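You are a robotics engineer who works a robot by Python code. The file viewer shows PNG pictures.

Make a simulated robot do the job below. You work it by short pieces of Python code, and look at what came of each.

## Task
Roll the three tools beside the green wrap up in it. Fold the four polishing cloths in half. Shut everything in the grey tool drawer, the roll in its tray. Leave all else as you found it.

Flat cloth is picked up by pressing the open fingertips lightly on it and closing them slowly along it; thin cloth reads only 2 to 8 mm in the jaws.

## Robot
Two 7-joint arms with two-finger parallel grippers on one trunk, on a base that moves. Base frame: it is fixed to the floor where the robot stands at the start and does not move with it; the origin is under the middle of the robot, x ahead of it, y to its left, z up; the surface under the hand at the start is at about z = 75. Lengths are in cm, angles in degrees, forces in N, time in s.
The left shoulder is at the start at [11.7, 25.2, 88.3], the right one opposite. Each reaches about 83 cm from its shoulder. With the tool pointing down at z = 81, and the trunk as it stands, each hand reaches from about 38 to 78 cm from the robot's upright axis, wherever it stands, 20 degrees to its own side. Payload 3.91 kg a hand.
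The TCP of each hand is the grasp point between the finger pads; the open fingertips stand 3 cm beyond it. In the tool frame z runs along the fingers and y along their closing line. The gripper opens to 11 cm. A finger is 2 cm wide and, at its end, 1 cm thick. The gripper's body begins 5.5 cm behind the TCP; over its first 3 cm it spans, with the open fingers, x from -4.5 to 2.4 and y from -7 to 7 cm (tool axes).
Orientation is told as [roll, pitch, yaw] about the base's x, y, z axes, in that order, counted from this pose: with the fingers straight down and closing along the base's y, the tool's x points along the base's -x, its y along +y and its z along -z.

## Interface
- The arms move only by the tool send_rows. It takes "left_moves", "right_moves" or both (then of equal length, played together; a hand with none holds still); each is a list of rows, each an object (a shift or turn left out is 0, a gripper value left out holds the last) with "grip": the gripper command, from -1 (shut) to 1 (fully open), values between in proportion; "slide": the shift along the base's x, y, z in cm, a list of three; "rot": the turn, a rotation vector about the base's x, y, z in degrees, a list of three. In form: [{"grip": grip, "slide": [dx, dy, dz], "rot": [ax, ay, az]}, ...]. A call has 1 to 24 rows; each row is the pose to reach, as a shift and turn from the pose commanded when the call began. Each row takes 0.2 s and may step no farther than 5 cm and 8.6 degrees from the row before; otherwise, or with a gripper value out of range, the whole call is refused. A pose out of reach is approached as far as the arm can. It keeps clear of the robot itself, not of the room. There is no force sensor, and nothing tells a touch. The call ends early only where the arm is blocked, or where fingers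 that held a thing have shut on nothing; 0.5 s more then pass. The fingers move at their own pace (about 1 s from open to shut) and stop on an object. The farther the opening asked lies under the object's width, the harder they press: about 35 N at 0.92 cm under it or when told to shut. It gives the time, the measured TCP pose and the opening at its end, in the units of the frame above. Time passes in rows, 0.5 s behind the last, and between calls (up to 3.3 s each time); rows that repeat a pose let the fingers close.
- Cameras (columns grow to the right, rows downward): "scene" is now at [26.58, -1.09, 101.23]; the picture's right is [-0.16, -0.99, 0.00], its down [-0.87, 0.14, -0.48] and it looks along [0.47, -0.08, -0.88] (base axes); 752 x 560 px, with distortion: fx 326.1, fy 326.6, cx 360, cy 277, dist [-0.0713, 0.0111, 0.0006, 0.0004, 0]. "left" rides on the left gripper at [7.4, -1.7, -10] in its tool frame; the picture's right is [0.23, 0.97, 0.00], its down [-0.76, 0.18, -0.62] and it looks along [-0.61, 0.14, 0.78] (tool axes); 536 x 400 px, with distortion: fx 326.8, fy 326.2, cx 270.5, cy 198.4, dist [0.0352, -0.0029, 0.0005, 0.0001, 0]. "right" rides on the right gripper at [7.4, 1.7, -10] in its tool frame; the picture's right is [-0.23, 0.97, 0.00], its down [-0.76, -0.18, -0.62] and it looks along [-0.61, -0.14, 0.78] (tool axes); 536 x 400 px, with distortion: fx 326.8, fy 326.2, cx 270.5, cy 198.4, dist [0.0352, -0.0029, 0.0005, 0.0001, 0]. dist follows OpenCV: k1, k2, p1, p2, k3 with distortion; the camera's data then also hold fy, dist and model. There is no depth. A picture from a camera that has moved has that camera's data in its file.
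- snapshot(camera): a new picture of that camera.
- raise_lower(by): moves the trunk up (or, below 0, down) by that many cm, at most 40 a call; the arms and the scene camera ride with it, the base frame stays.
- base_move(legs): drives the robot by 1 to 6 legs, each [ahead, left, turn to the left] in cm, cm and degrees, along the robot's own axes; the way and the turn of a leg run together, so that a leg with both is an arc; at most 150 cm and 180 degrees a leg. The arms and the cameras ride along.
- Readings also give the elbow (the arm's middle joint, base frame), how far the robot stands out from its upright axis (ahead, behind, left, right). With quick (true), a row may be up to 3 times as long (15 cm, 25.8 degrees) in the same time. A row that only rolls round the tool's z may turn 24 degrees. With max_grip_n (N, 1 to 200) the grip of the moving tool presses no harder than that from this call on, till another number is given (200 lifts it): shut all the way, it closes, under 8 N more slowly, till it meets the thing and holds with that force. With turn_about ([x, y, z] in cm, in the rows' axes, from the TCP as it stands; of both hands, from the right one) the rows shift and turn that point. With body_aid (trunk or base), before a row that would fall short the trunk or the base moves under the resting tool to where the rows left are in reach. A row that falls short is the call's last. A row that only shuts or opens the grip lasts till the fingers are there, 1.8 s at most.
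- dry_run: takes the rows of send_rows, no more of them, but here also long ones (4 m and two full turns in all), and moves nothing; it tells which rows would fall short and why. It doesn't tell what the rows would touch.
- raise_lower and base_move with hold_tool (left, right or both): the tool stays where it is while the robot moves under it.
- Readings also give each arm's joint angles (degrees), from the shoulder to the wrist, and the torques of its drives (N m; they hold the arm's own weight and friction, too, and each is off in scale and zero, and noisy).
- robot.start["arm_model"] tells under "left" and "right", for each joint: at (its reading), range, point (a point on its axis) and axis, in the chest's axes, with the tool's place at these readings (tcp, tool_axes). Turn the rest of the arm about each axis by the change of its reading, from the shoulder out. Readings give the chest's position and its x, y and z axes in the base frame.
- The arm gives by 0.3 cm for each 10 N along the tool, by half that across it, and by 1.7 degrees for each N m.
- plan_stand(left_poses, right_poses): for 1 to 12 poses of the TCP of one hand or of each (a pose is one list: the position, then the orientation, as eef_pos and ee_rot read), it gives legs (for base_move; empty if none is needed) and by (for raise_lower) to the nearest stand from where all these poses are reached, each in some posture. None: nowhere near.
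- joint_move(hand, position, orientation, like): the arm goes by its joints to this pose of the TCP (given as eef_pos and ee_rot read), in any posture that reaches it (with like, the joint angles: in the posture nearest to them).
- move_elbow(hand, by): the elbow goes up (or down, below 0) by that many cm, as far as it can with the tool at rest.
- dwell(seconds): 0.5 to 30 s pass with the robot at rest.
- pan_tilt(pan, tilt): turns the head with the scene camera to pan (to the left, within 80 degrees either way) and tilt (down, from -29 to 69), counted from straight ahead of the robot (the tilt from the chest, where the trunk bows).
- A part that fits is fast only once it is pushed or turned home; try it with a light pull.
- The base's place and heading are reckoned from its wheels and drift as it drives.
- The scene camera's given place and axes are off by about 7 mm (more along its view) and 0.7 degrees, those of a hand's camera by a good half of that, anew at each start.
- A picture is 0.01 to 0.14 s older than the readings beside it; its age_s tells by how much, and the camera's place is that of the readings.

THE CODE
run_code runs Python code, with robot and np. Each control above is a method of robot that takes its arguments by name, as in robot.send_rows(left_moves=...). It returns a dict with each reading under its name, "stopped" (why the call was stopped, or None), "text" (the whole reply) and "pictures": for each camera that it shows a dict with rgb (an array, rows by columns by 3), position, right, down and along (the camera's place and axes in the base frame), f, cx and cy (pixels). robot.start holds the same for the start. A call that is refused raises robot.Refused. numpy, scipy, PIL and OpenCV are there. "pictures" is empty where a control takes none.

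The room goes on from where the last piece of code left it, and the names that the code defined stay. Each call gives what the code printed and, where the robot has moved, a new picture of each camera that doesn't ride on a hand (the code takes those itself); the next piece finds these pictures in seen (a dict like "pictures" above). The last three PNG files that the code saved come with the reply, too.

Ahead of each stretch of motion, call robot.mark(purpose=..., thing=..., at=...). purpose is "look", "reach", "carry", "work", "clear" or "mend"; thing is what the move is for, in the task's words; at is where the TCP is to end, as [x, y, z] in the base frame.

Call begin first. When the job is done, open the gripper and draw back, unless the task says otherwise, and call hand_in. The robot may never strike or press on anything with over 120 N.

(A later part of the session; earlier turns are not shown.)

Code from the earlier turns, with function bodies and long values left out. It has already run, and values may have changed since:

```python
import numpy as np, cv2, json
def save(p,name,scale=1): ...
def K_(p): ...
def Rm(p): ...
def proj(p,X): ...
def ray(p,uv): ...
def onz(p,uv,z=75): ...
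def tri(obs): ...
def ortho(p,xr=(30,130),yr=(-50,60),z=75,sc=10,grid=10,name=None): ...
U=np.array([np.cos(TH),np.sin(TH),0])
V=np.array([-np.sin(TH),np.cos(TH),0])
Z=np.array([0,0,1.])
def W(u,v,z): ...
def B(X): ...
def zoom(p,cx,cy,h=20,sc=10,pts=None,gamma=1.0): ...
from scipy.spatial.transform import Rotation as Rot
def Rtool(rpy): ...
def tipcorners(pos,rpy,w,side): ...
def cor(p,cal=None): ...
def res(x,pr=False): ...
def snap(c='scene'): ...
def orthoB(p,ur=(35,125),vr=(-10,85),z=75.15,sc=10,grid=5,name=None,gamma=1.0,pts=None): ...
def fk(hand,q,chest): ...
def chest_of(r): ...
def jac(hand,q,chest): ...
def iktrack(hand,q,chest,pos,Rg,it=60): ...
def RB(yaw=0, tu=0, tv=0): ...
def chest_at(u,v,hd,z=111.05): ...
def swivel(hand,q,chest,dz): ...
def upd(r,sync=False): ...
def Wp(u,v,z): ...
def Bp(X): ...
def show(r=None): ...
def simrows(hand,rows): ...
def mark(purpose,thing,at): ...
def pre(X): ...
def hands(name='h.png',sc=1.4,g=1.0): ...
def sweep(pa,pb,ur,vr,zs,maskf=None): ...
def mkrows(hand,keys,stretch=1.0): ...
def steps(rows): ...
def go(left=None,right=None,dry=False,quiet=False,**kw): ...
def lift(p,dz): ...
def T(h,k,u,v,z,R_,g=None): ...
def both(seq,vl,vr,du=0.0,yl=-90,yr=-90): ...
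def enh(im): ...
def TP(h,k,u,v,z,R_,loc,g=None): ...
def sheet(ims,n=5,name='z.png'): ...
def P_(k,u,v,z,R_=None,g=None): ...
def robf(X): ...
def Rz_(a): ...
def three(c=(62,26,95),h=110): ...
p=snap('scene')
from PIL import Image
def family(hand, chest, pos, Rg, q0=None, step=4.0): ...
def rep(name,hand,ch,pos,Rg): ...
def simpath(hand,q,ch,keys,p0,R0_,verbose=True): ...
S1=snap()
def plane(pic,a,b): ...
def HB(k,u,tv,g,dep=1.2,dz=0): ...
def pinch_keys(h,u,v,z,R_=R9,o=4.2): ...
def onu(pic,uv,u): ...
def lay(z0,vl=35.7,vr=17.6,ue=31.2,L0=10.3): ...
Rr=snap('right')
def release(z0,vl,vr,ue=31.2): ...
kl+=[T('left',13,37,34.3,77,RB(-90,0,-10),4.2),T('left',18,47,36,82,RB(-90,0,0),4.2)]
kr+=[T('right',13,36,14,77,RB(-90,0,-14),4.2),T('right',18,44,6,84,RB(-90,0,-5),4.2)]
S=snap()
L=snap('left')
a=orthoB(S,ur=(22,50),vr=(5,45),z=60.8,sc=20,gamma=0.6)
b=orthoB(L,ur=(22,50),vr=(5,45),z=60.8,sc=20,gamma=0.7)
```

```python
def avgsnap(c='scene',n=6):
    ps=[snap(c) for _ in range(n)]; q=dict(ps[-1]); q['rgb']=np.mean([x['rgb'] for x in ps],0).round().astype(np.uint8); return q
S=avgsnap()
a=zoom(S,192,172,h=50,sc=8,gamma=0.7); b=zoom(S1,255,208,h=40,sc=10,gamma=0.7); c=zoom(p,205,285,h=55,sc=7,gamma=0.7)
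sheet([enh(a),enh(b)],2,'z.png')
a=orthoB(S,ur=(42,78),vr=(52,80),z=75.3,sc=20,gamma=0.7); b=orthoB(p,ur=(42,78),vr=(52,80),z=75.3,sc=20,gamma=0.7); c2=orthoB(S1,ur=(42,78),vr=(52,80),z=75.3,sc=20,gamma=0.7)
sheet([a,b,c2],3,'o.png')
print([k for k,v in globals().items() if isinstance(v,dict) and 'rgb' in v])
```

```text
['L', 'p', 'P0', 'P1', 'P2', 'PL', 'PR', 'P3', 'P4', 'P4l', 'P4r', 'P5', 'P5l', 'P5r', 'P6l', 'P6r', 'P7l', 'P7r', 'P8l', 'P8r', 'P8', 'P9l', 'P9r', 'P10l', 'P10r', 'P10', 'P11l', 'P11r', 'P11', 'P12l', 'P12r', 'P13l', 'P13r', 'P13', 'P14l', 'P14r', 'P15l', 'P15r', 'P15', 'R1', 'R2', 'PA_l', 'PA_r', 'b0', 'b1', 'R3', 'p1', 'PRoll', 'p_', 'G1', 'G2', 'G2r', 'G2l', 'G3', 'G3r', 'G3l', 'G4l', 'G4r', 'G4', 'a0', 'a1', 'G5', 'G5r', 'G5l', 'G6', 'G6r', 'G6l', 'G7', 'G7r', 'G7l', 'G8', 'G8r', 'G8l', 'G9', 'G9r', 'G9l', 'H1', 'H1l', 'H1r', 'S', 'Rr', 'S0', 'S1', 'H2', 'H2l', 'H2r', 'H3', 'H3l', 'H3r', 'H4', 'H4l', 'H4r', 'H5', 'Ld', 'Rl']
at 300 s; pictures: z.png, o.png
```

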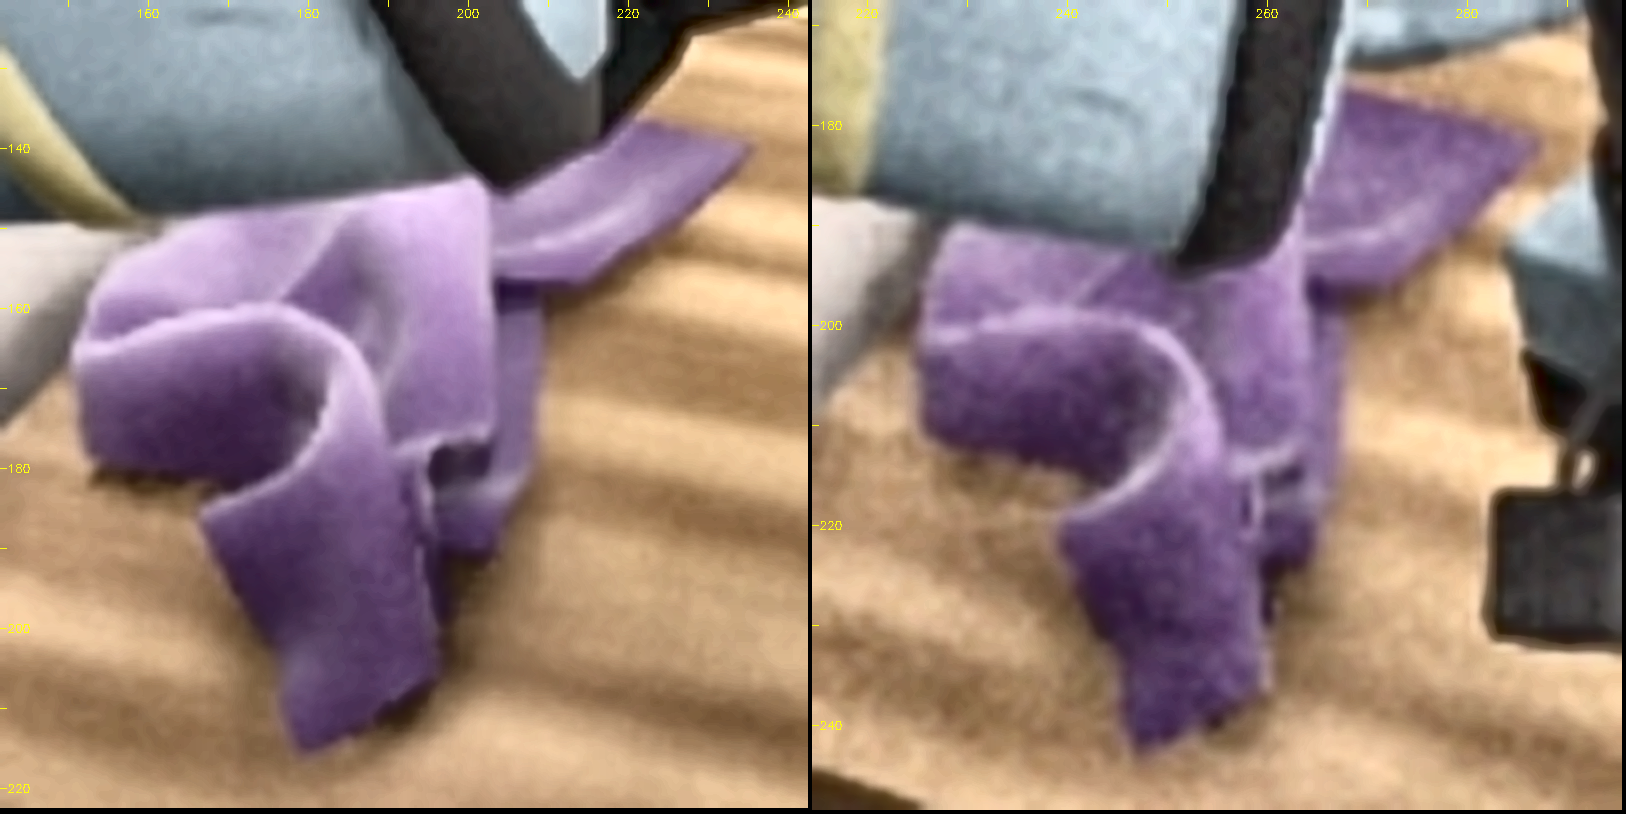

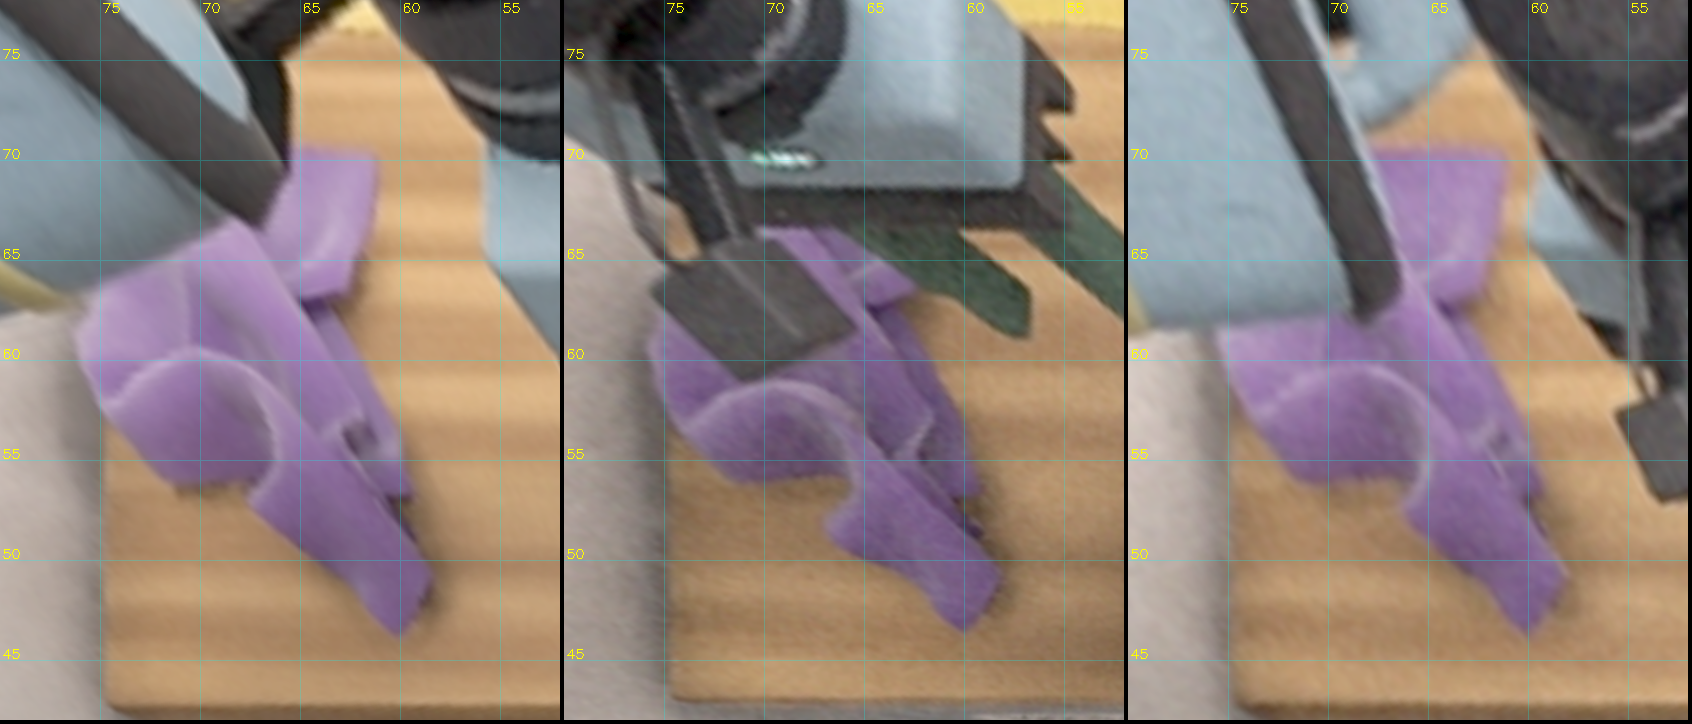

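```python
def RL(yaw,bearing,lean):
    b=np.radians(bearing); dirv=np.cos(b)*U+np.sin(b)*V; ax=np.cross(dirv,Z)
    return Rot.from_rotvec(ax*np.radians(lean)).as_matrix()@RB(yaw)
Ra=RL(45,45,26); print(B(Ra[:,2]),B(Ra[:,0]),B(Ra[:,1]))
mark('reach','purple polishing cloth',Wp(67.5,63.5,78.5))
loc=(1,0,3)
keys=[TP('left',8,58,45,83,RL(-28,45,14),loc,4.2),TP('left',15,66,60.5,80.5,RL(28,45,24),loc,4.2),TP('left',19,67.8,63.8,77.6,Ra,loc,4.2)]
go(left=keys,dry=True)
e,ev=simrows('left',mkrows('left',keys)); assert e<0.5 and ev<66
go(left=keys)
L=snap('left'); S=snap()
save(zoom(L,268,200,h=265,sc=2,gamma=0.8)[130:930],'h.png')
orthoB(L,ur=(58,78),vr=(55,75),z=75.25,sc=40,grid=1,gamma=0.8,name='o.png')
```

```text
[ 0.31  0.31 -0.9 ] [-0.64 -0.64 -0.44] [-0.71  0.71  0.  ]
left sim: rows 21 step 2.8 cm 8.2 deg err 0.0 max elbow v 60.3 min z 100 limit margin 20 end q [114.  30. -77.  31.  59. -69.  50.]
dry: every row is in reach
left sim: rows 19 step 3.0 cm 9.0 deg err 0.0 max elbow v 60.3 min z 100 limit margin 20 end q [114.  30. -77.  31.  59. -69.  50.]
l tcp [67.46 63.48 80.9 ] d [-0.05 -0.02 -0.1 ] rot err 0.3 w 4.09 elb [ 30.8  55.2 100. ] q [113  30 -75  32  58 -70  50] tq [22.48  2.27  4.13  3.33 -0.36  0.17  0.17]
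r tcp [43.75  6.   86.42] d [ 0.01  0.   -0.1 ] rot err 0.5 w 4.2 elb [ 31.5 -23.  105.7] q [126  29 -92 105 -93  88 -14] tq [15.51 -1.1  12.23  1.03  0.15 -0.04  0.16]
t 304.9 stopped None chest [5.48, 14.75, 105.7]
at 305 s; pictures: scene, h.png, o.png
```

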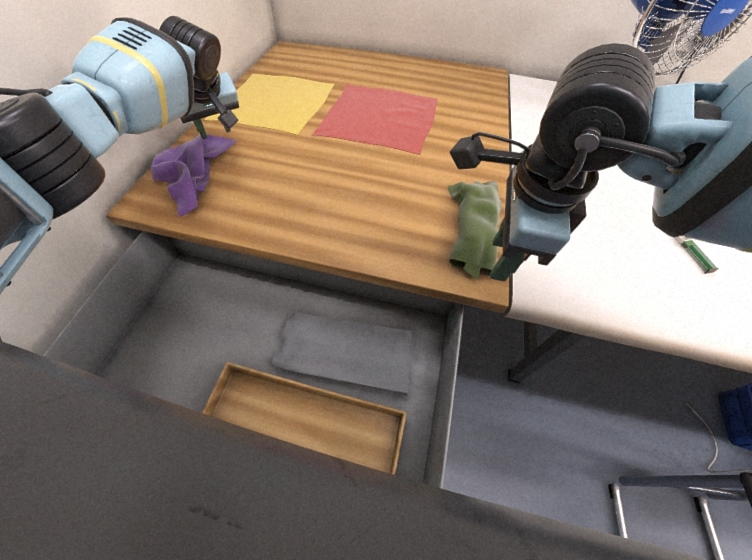

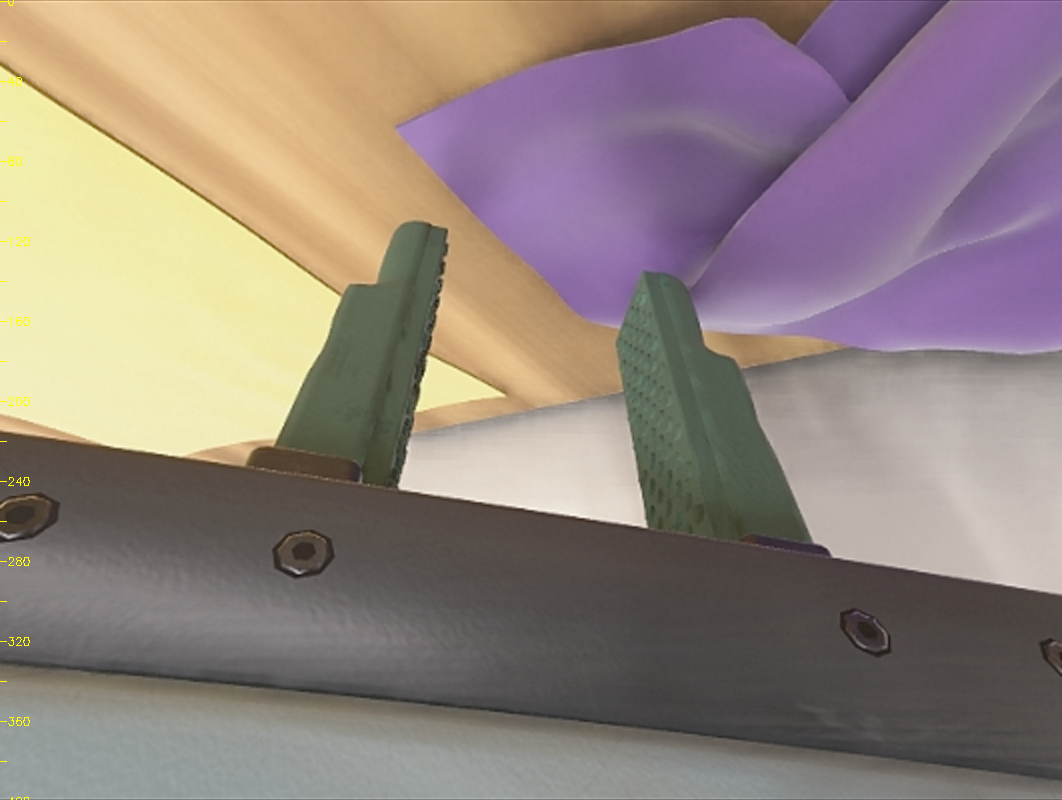

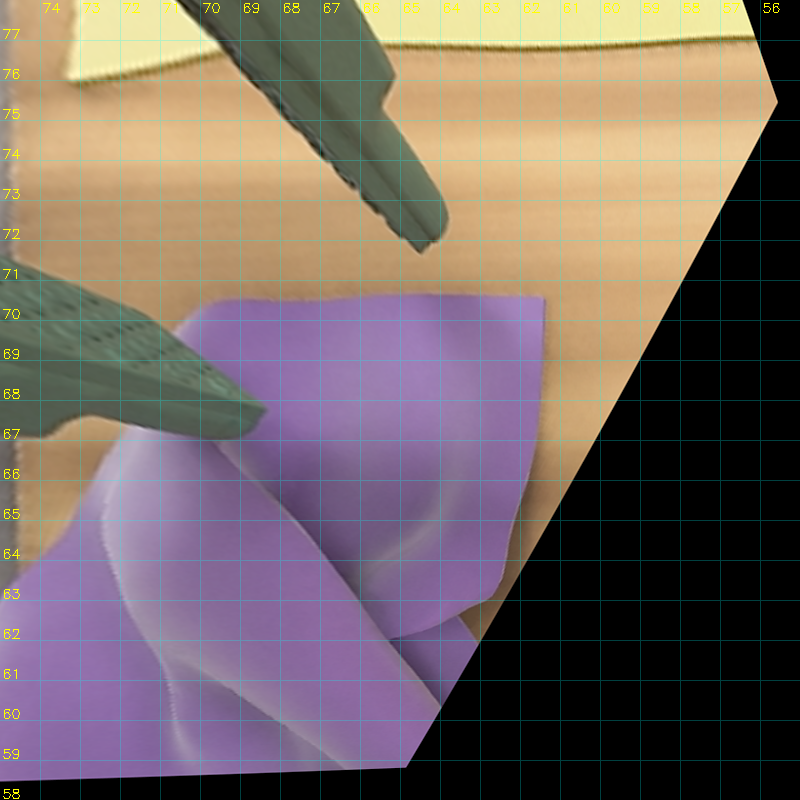

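```python
uA,vA=68.1,63.9
go(left=[TP('left',3,uA,vA,75.6,Ra,loc,4.2),TP('left',5,uA,vA,74.8,Ra,loc,4.2)])
L=snap('left'); save(zoom(L,268,200,h=265,sc=2,gamma=0.8)[130:930],'h.png')
```

```text
l tcp [67.79 63.6  78.45] d [-0.02 -0.    0.25] rot err 0.5 w 4.06 elb [31.6 53.  99.1] q [111  26 -74  24  58 -65  47] tq [18.36  1.58  3.32  3.03  0.06 -0.04  0.11]
r tcp [43.69  5.98 86.44] d [-0.05 -0.02 -0.08] rot err 0.6 w 4.2 elb [ 31.5 -23.  105.7] q [126  29 -92 105 -93  88 -14] tq [14.9  -0.85 12.21  0.94  0.09 -0.1   0.2 ]
t 306.1 stopped None chest [5.38, 14.74, 105.7]
at 306 s; pictures: scene, h.png
```

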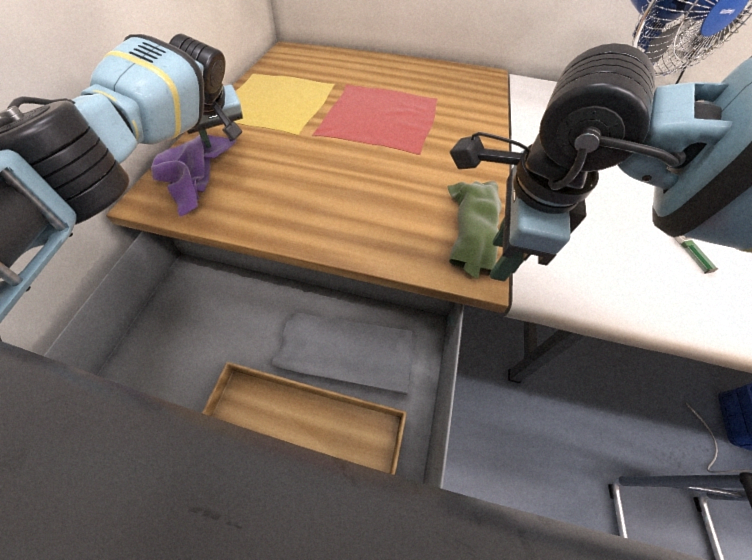

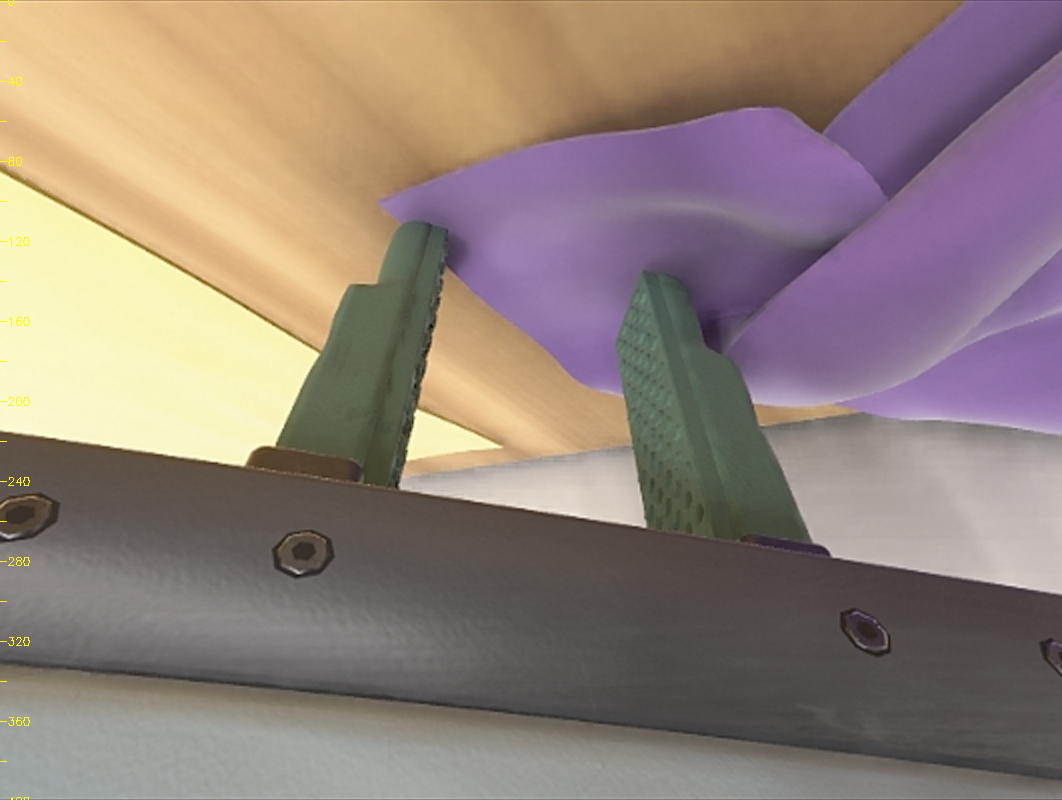

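```python
z=74.65
go(left=[TP('left',1,uA,vA,z,Ra,loc,4.2),TP('left',8,uA,vA,z,Ra,loc,1.4),TP('left',11,uA,vA,z,Ra,loc,0),TP('left',12,uA,vA,z,Ra,loc,0)],max_grip_n=25)
L=snap('left'); save(zoom(L,268,200,h=265,sc=2,gamma=0.8)[130:930],'h.png')
```

```text
l tcp [67.93 63.51 78.41] d [ 0.13 -0.09  0.36] rot err 0.6 w 0.22 elb [31.8 52.2 99.2] q [112  24 -74  20  58 -65  46] tq [16.9   1.22  2.76  1.84  0.16 -0.45  0.1 ]
r tcp [43.69  5.98 86.43] d [-0.05 -0.02 -0.09] rot err 0.5 w 4.2 elb [ 31.5 -23.  105.7] q [126  29 -92 105 -93  88 -14] tq [15.16 -1.01 12.24  1.09  0.11 -0.03  0.2 ]
t 309.4 stopped None chest [5.39, 14.74, 105.69]
at 309 s; pictures: scene, h.png
```

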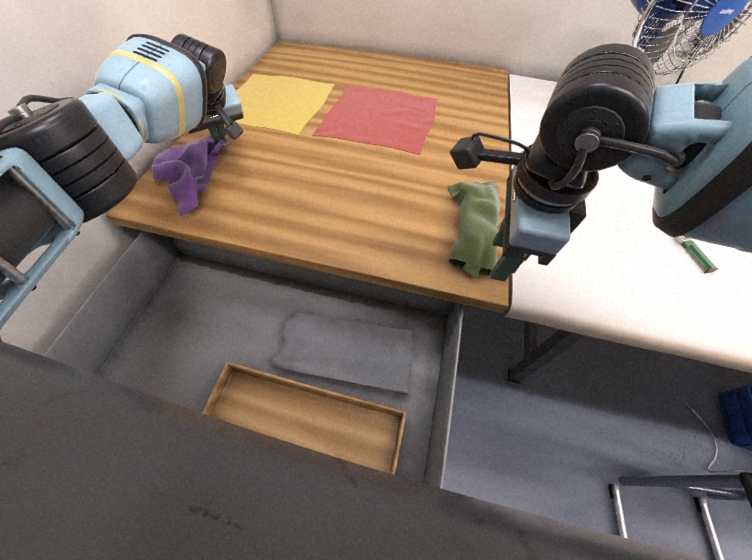

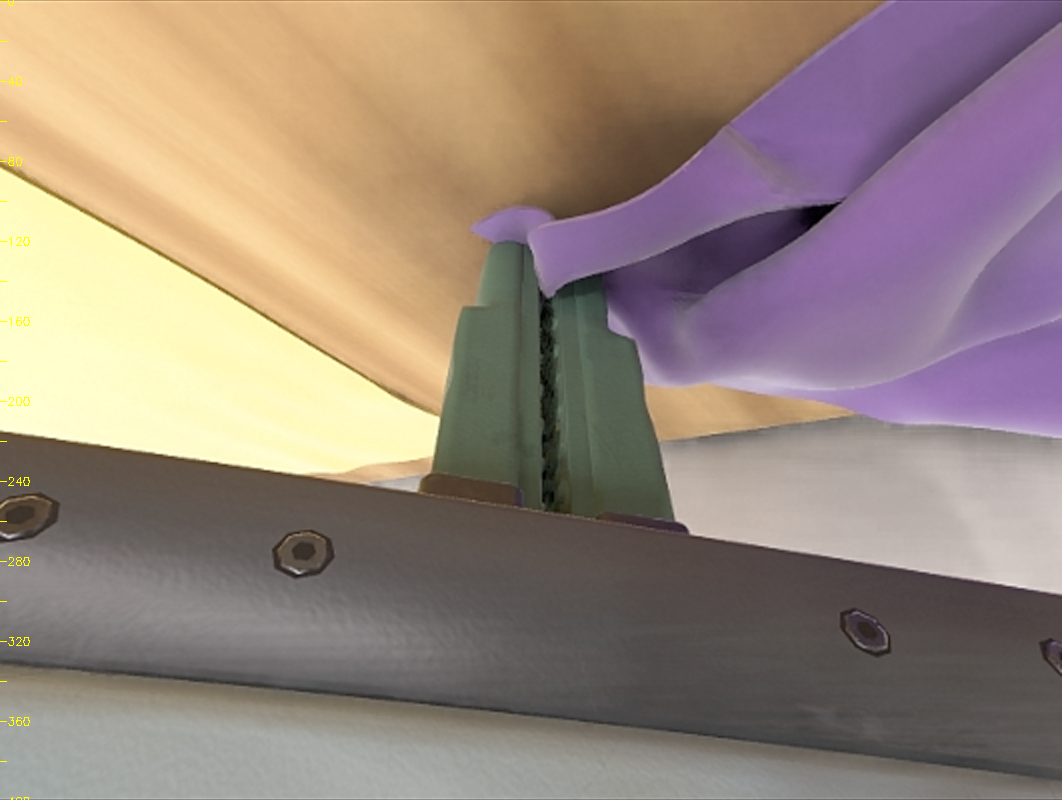

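```python
mark('work','purple polishing cloth',Wp(54,35,113))
keys=[T('left',4,67.5,62,80,RL(32,45,24),0),T('left',11,63,52,95,RL(-22,45,14),0),T('left',19,54,35,110,RB(-90),0)]
go(left=keys,dry=True)
e,ev=simrows('left',mkrows('left',keys)); assert e<0.5 and ev<66
go(left=keys)
S=avgsnap(n=4); L=snap('left'); Rr=snap('right')
save(enh(zoom(S,*proj(S,Wp(54,35,92))[0],h=110,sc=4,gamma=0.7)),'s.png')
save(zoom(L,268,200,h=265,sc=2,gamma=0.8)[130:930],'h.png')
```

```text
left sim: rows 24 step 2.9 cm 8.3 deg err 0.0 max elbow v 56.9 min z 99 limit margin 1 end q [ 149.   19.  -87.   52.  103. -114.  -54.]
dry: every row is in reach
left sim: rows 19 step 3.5 cm 10.1 deg err 0.0 max elbow v 56.9 min z 99 limit margin 1 end q [ 149.   19.  -87.   52.  103. -114.  -54.]
l tcp [ 53.96  34.98 113.22] d [-0.04 -0.02 -0.05] rot err 0.1 w 0.22 elb [ 30.   49.1 118.8] q [ 149   19  -85   52  102 -115  -53] tq [19.99 -0.4   6.59  0.55  0.   -0.15  0.04]
r tcp [43.73  6.   86.44] d [-0.01  0.   -0.08] rot err 0.5 w 4.2 elb [ 31.5 -23.  106. ] q [126  29 -92 105 -93  87 -14] tq [15.52 -0.82 12.07  1.05  0.07 -0.04  0.19]
t 314.8 stopped None chest [5.45, 14.77, 105.75]
at 316 s; pictures: scene, s.png, h.png
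```

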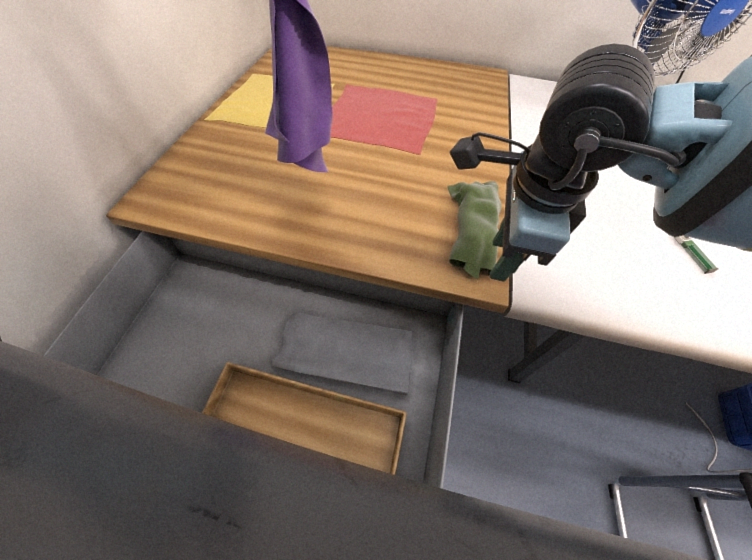

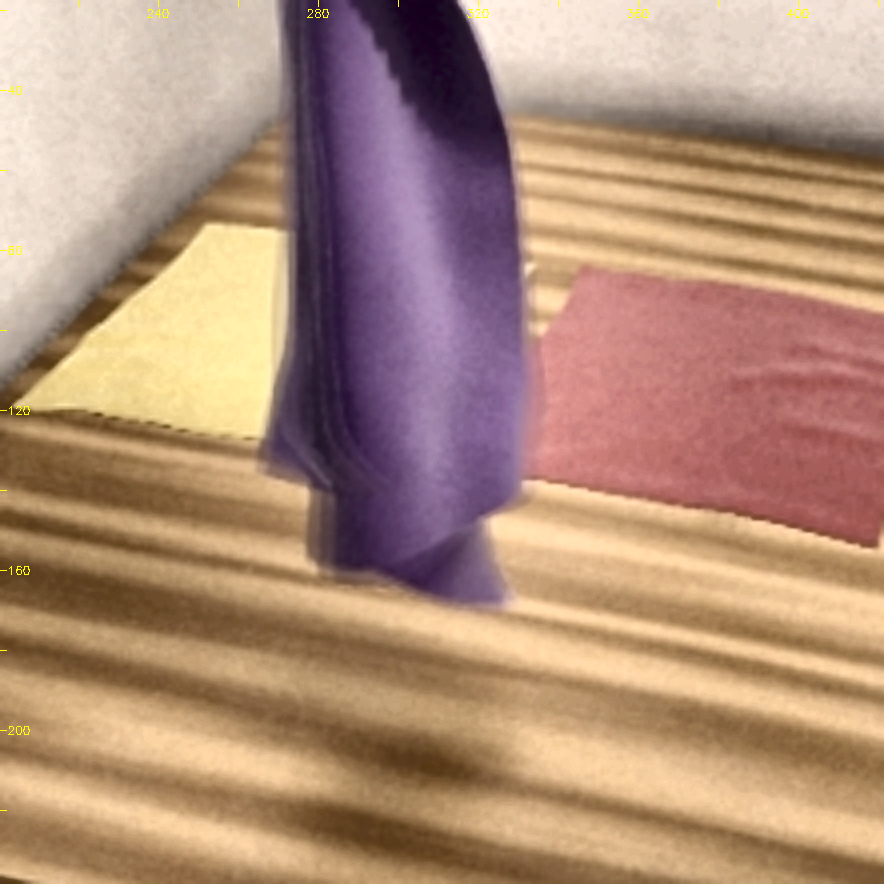

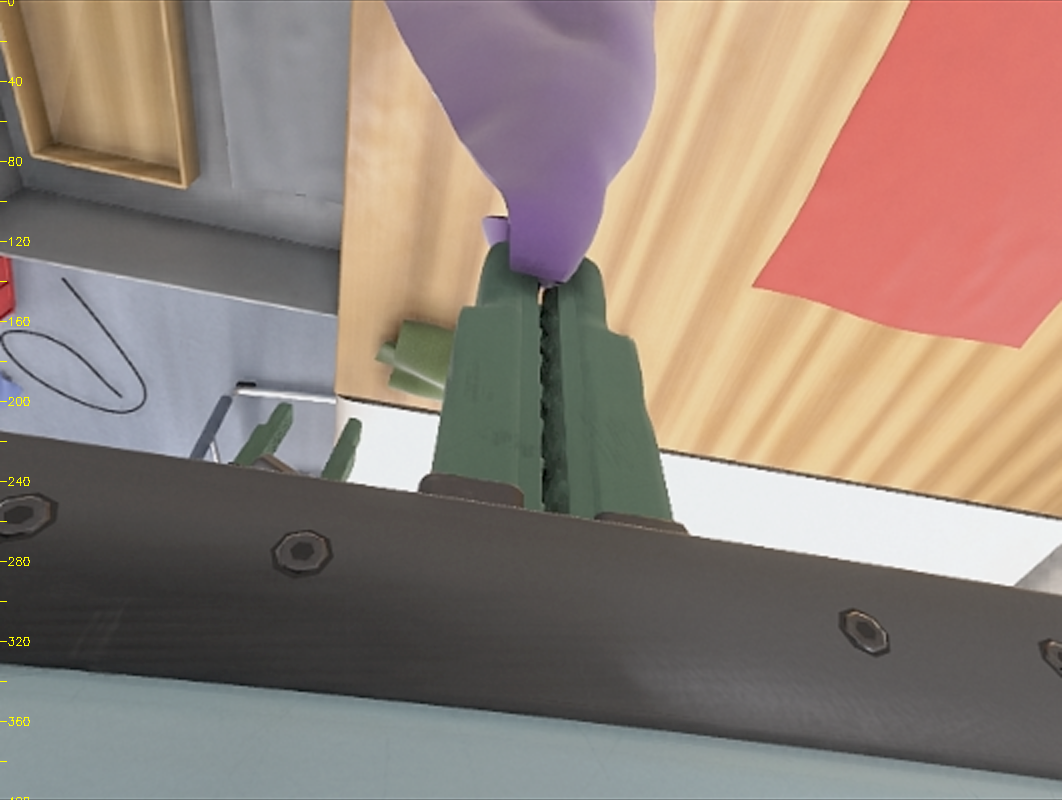

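```python
S=snap(); S_b=snap()
sheet([enh(zoom(x,300,90,h=90,sc=5,gamma=0.6)[:,150:750]) for x in (S,S_b)],2,'s.png')
for q in[(267,133),(279,153),(326,169),(331,140)]:
    print(q,[np.round(onu(S,q,u),1) for u in (50,54,58)])
```

```text
(267, 133) [array([50. , 39.8, 92.9]), array([54. , 42.4, 90. ]), array([58. , 44.9, 87.1])]
(279, 153) [array([50. , 38.7, 89.9]), array([54. , 41.1, 86.7]), array([58. , 43.5, 83.5])]
(326, 169) [array([50. , 31.7, 88.5]), array([54. , 33.3, 85.2]), array([58. , 35. , 81.8])]
(331, 140) [array([50. , 30.7, 93.3]), array([54. , 32.2, 90.5]), array([58. , 33.7, 87.7])]
at 318 s; pictures: s.png
```

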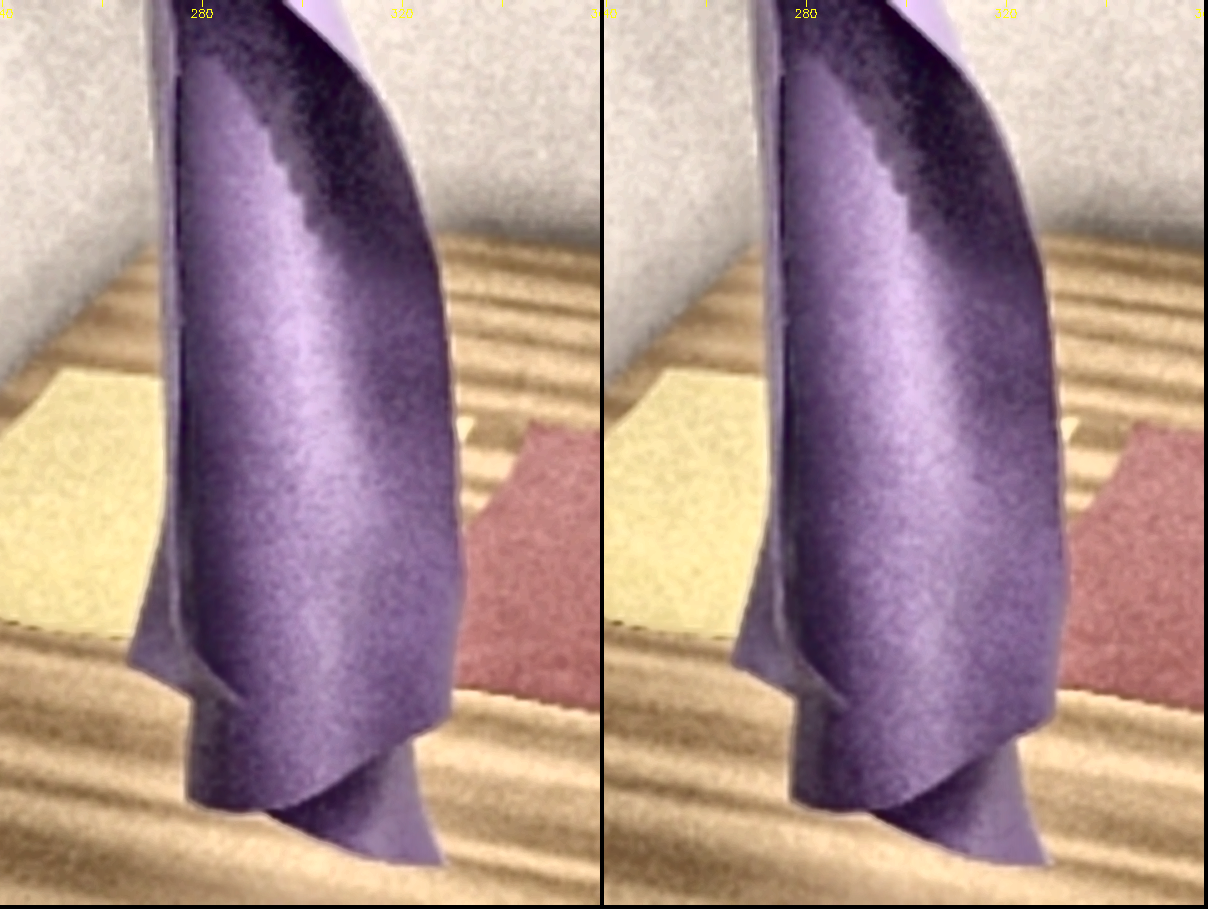

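```python
Rd=RB(-90,72)
keys=[T('right',6,49,14,88,RB(-90,36,-2),5),T('right',12,53.5,24,91.5,Rd,6)]
e,ev=simrows('right',mkrows('right',keys)); assert e<0.5
go(right=keys)
S=snap(); Rr=snap('right')
save(enh(zoom(S,320,110,h=110,sc=4,gamma=0.6)),'s.png')
save(zoom(Rr,268,200,h=265,sc=2,gamma=0.7)[130:930],'h.png')
```

```text
right sim: rows 12 step 2.0 cm 6.9 deg err 0.0 max elbow v -17.6 min z 93 limit margin 30 end q [ 99.  19. -62.  75. -63.  51. -57.]
l tcp [ 53.99  35.   113.18] d [-0.01 -0.   -0.09] rot err 0.1 w 0.22 elb [ 30.   49.  118.7] q [ 149   19  -85   52  102 -115  -53] tq [20.04  0.35  6.63  0.79  0.08 -0.13  0.08]
r tcp [53.61 21.18 91.93] d [ 0.11  0.03 -0.03] rot err 0.4 w 5.96 elb [ 31.1 -17.5  92.7] q [ 99  18 -61  75 -63  52 -57] tq [17.67 -1.3  10.64  5.71  0.76 -0.57  0.2 ]
t 320.5 stopped None chest [5.46, 14.75, 105.65]
at 321 s; pictures: scene, s.png, h.png
```

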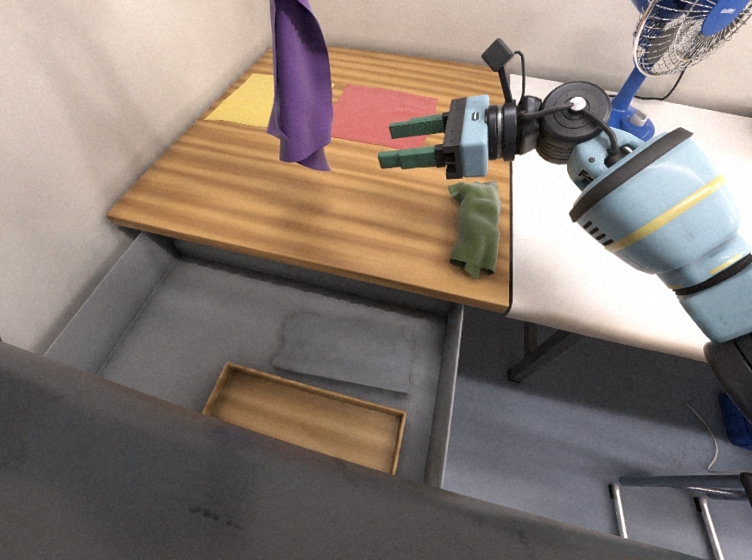

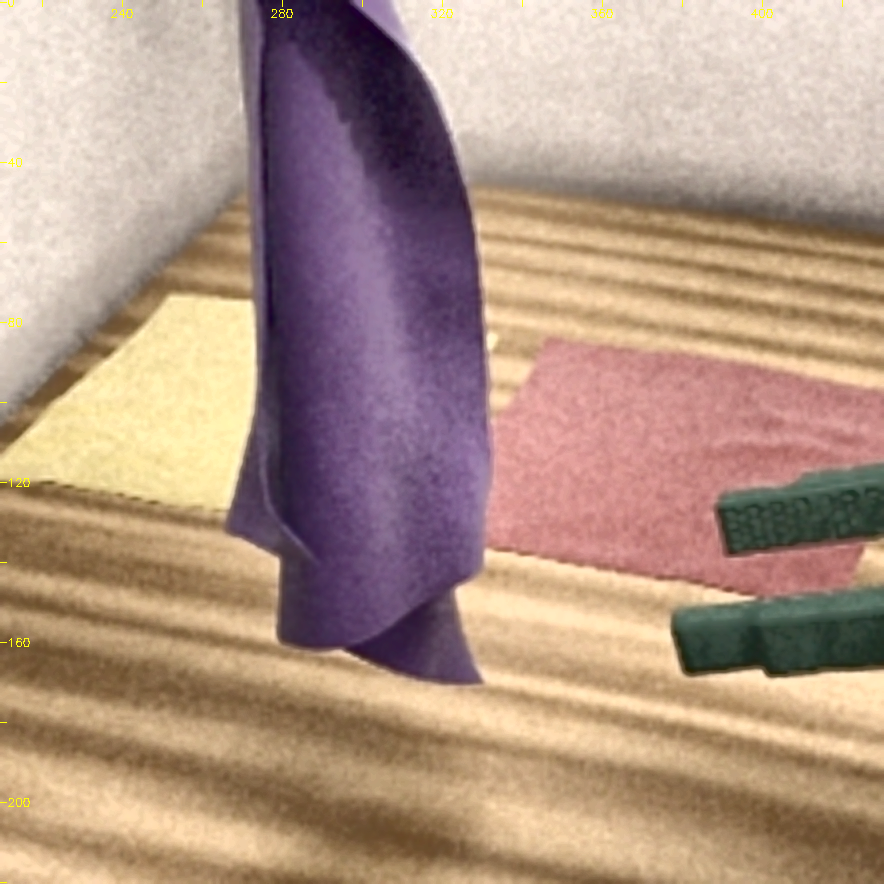

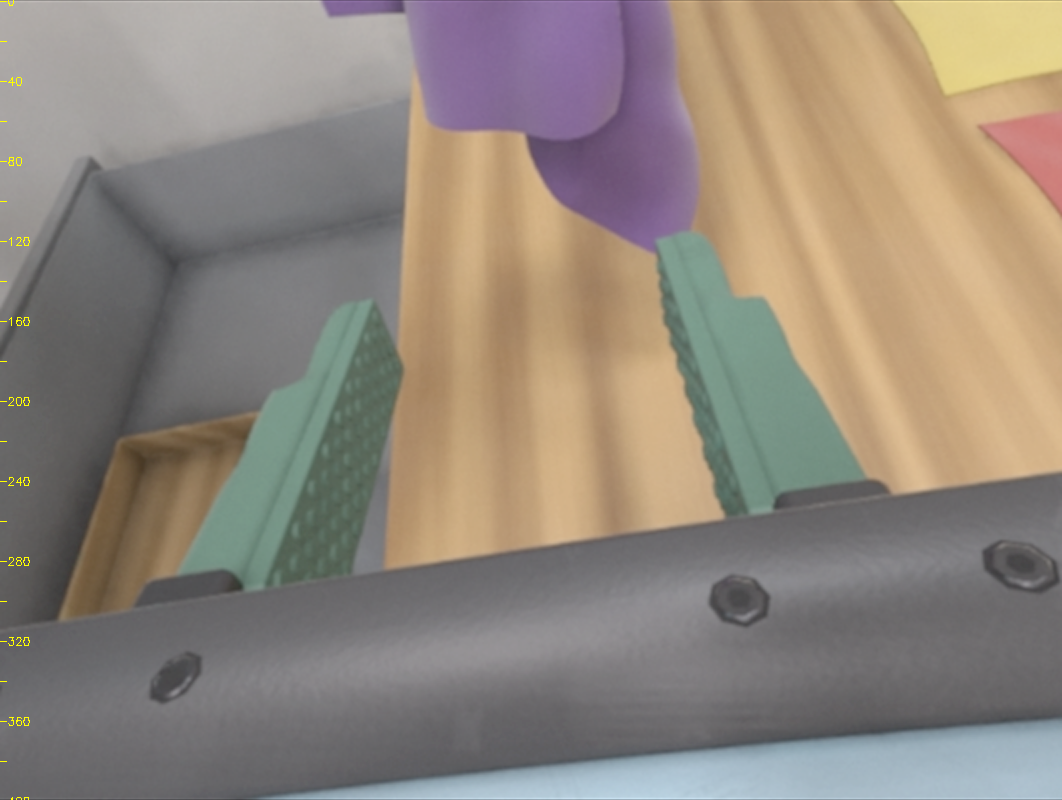

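```python
def epi(pa,uv,pb,us=np.arange(44,64,1.0)):
    X=np.array([Wp(*onu(pa,uv,u)) for u in us]); return us,proj(pb,X),X
Rl=lift(Rr,0.5)
im=zoom(Rl,260,70,h=120,sc=6,gamma=0.6)[270:1200].copy()
cols=[(255,0,0),(0,255,0),(0,128,255),(255,255,0),(255,0,255)]
for c,q in zip(cols,[(330,143),(280,160),(330.5,170),(266,132),(298,161.5)]):
    us,pp,X=epi(S,q,Rl)
    for u_,x_ in zip(us,pp):
        P=(int((x_[0]-260+120.5)*6),int((x_[1]-70+120.5)*6)-270)
        cv2.circle(im,P,3,c,-1)
        if u_%2==0: cv2.putText(im,'%d'%u_,(P[0]+4,P[1]-4),0,0.5,c,1)
Image.fromarray(im).save('z.png')
print(Bp(Rl['position']))
```

```text
[ 55.51  14.34 102.05]
at 321 s; pictures: z.png
```

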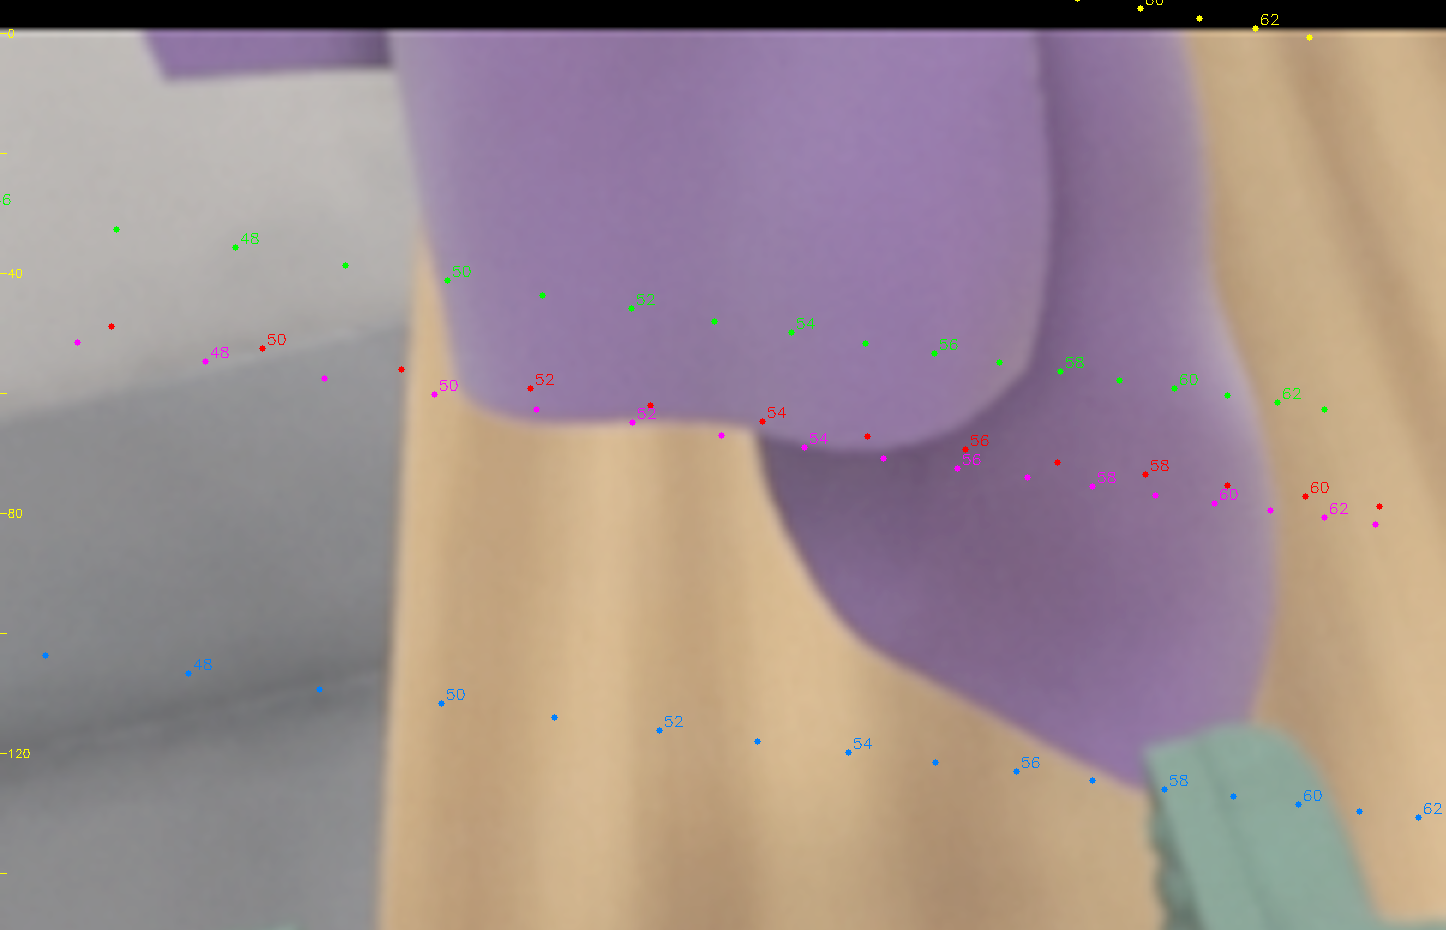

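```python
print(Bp(np.ravel(onz(Rl,(312,56),89.3))))
go(left=[T('left',12,54,35,110,RB(-180),0)])
r=robot.dwell(seconds=1.0); upd(r)
S=snap(); Rr=snap('right'); Rl=lift(Rr,0.5)
save(enh(zoom(S,320,110,h=110,sc=4,gamma=0.6)),'s.png')
save(zoom(Rl,260,70,h=130,sc=5,gamma=0.6)[280:1100],'h.png')
```

```text
[56.84 33.06 89.3 ]
l tcp [ 53.97  35.02 113.19] d [-0.03  0.02 -0.08] rot err 0.5 w 0.22 elb [ 30.2  49.  118.5] q [ 148   19  -84   52  101 -116 -143] tq [20.19 -0.22  6.16  1.28 -0.04  0.03  0.14]
r tcp [53.56 21.17 91.91] d [ 0.06  0.02 -0.05] rot err 0.5 w 5.96 elb [ 31.1 -17.5  92.8] q [ 99  19 -62  75 -64  52 -57] tq [17.34 -1.7  11.11  5.28  0.95 -0.51  0.21]
t 323.7 stopped None chest [5.45, 14.75, 105.74]
at 325 s; pictures: scene, s.png, h.png
```

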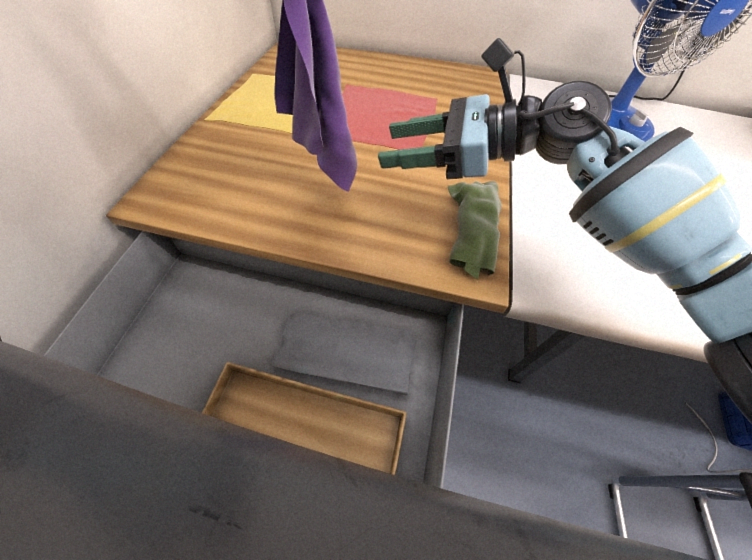

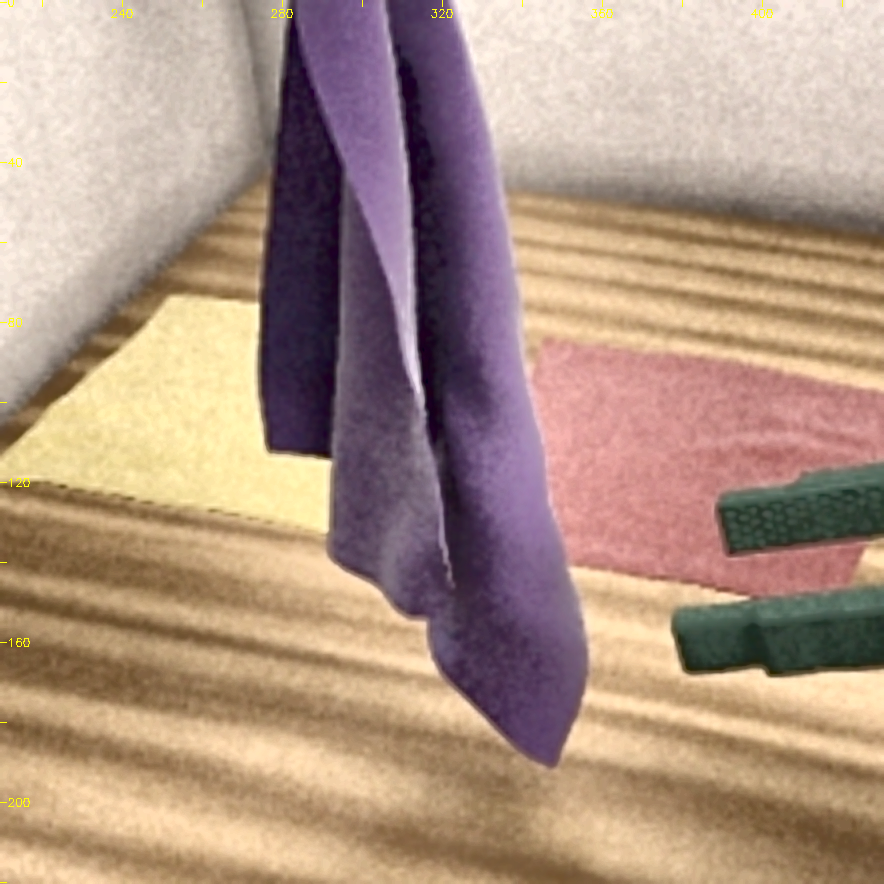

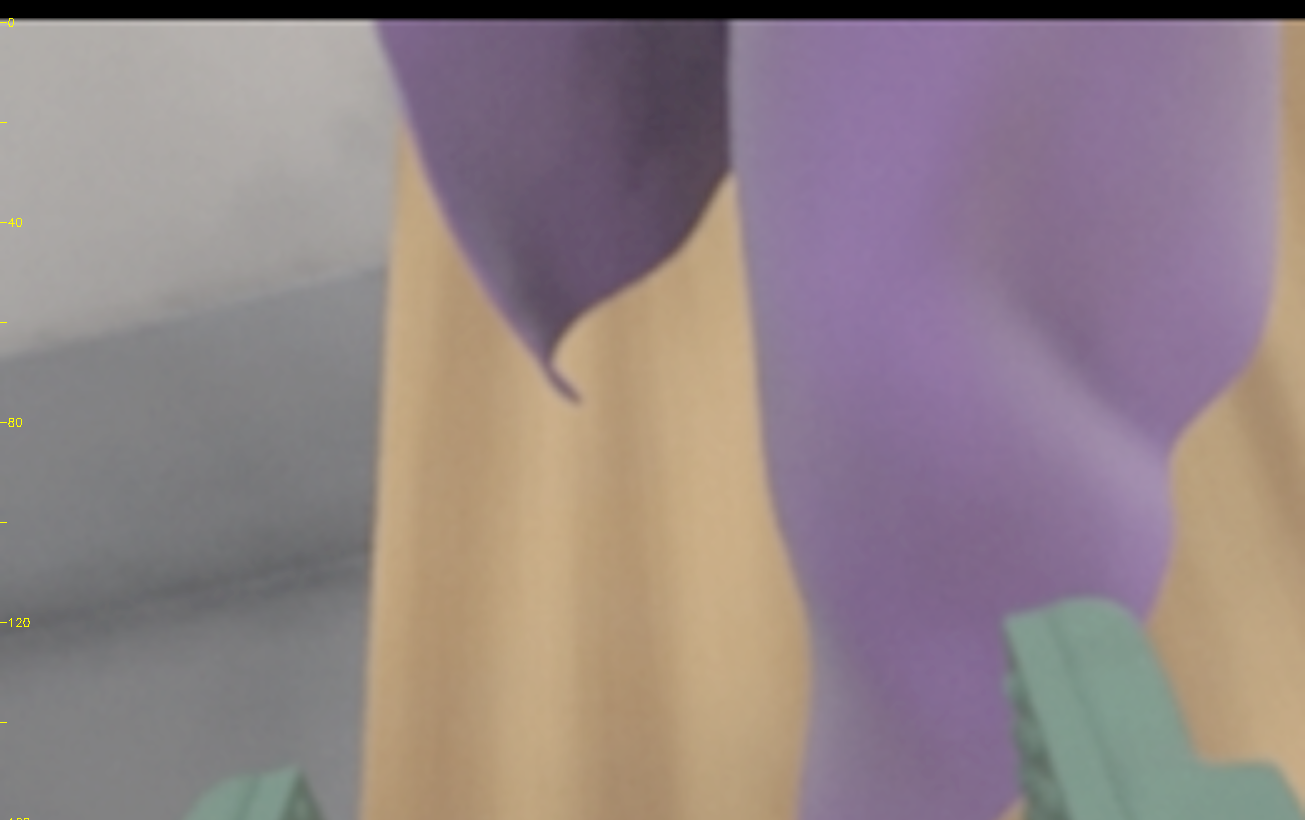

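```python
S=snap(); Rr=snap('right'); Rl=lift(Rr,0.5)
sheet([enh(zoom(S,318,135,h=35,sc=10,gamma=0.6)),zoom(Rl,245,50,h=50,sc=7,gamma=0.6)],2,'z.png')
X,e=tri([(S,(322.3,146)),(Rl,(245.5,76))]); print('D',Bp(X),e)
def onv(pic,uv,v):
    d=ray(pic,uv)[0]; o=pic['position']; t=(v-Bp(o)[1])/(d@V); return Bp(o+t*d)
for q in[(239,68),(225,50),(212,20),(205,0),(276,0),(277,30),(280,60),(285,100),(265,46),(245,59)]: print(q,[np.round(onv(Rl,q,v),1) for v in(30,32,34,36)])
```

```text
D [52.63 32.8  89.76] [array([1.8, 3.4]), array([ 0.6, -8.8])]
(239, 68) [array([52.7, 30. , 91.7]), array([52.3, 32. , 90.4]), array([52., 34., 89.]), array([51.6, 36. , 87.7])]
(225, 50) [array([52.3, 30. , 92.8]), array([51.9, 32. , 91.7]), array([51.5, 34. , 90.5]), array([51.1, 36. , 89.3])]
(212, 20) [array([52.2, 30. , 94.4]), array([51.8, 32. , 93.4]), array([51.4, 34. , 92.4]), array([51. , 36. , 91.5])]
(205, 0) [array([52.2, 30. , 95.3]), array([51.8, 32. , 94.4]), array([51.4, 34. , 93.6]), array([51. , 36. , 92.7])]
(276, 0) [array([55.3, 30. , 94.5]), array([55.3, 32. , 93.5]), array([55.2, 34. , 92.6]), array([55.2, 36. , 91.6])]
(277, 30) [array([55.1, 30. , 93.2]), array([55., 32., 92.]), array([55. , 34. , 90.9]), array([54.9, 36. , 89.8])]
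(280, 60) [array([54.9, 30. , 91.6]), array([54.8, 32. , 90.2]), array([54.8, 34. , 88.9]), array([54.7, 36. , 87.5])]
(285, 100) [array([54.7, 30. , 88.9]), array([54.6, 32. , 87.2]), array([54.5, 34. , 85.6]), array([54.4, 36. , 83.9])]
(265, 46) [array([54.3, 30. , 92.5]), array([54.2, 32. , 91.3]), array([54. , 34. , 90.1]), array([53.9, 36. , 88.9])]
(245, 59) [array([53.1, 30. , 92.1]), array([52.8, 32. , 90.8]), array([52.5, 34. , 89.6]), array([52.2, 36. , 88.3])]
at 325 s; pictures: z.png
```

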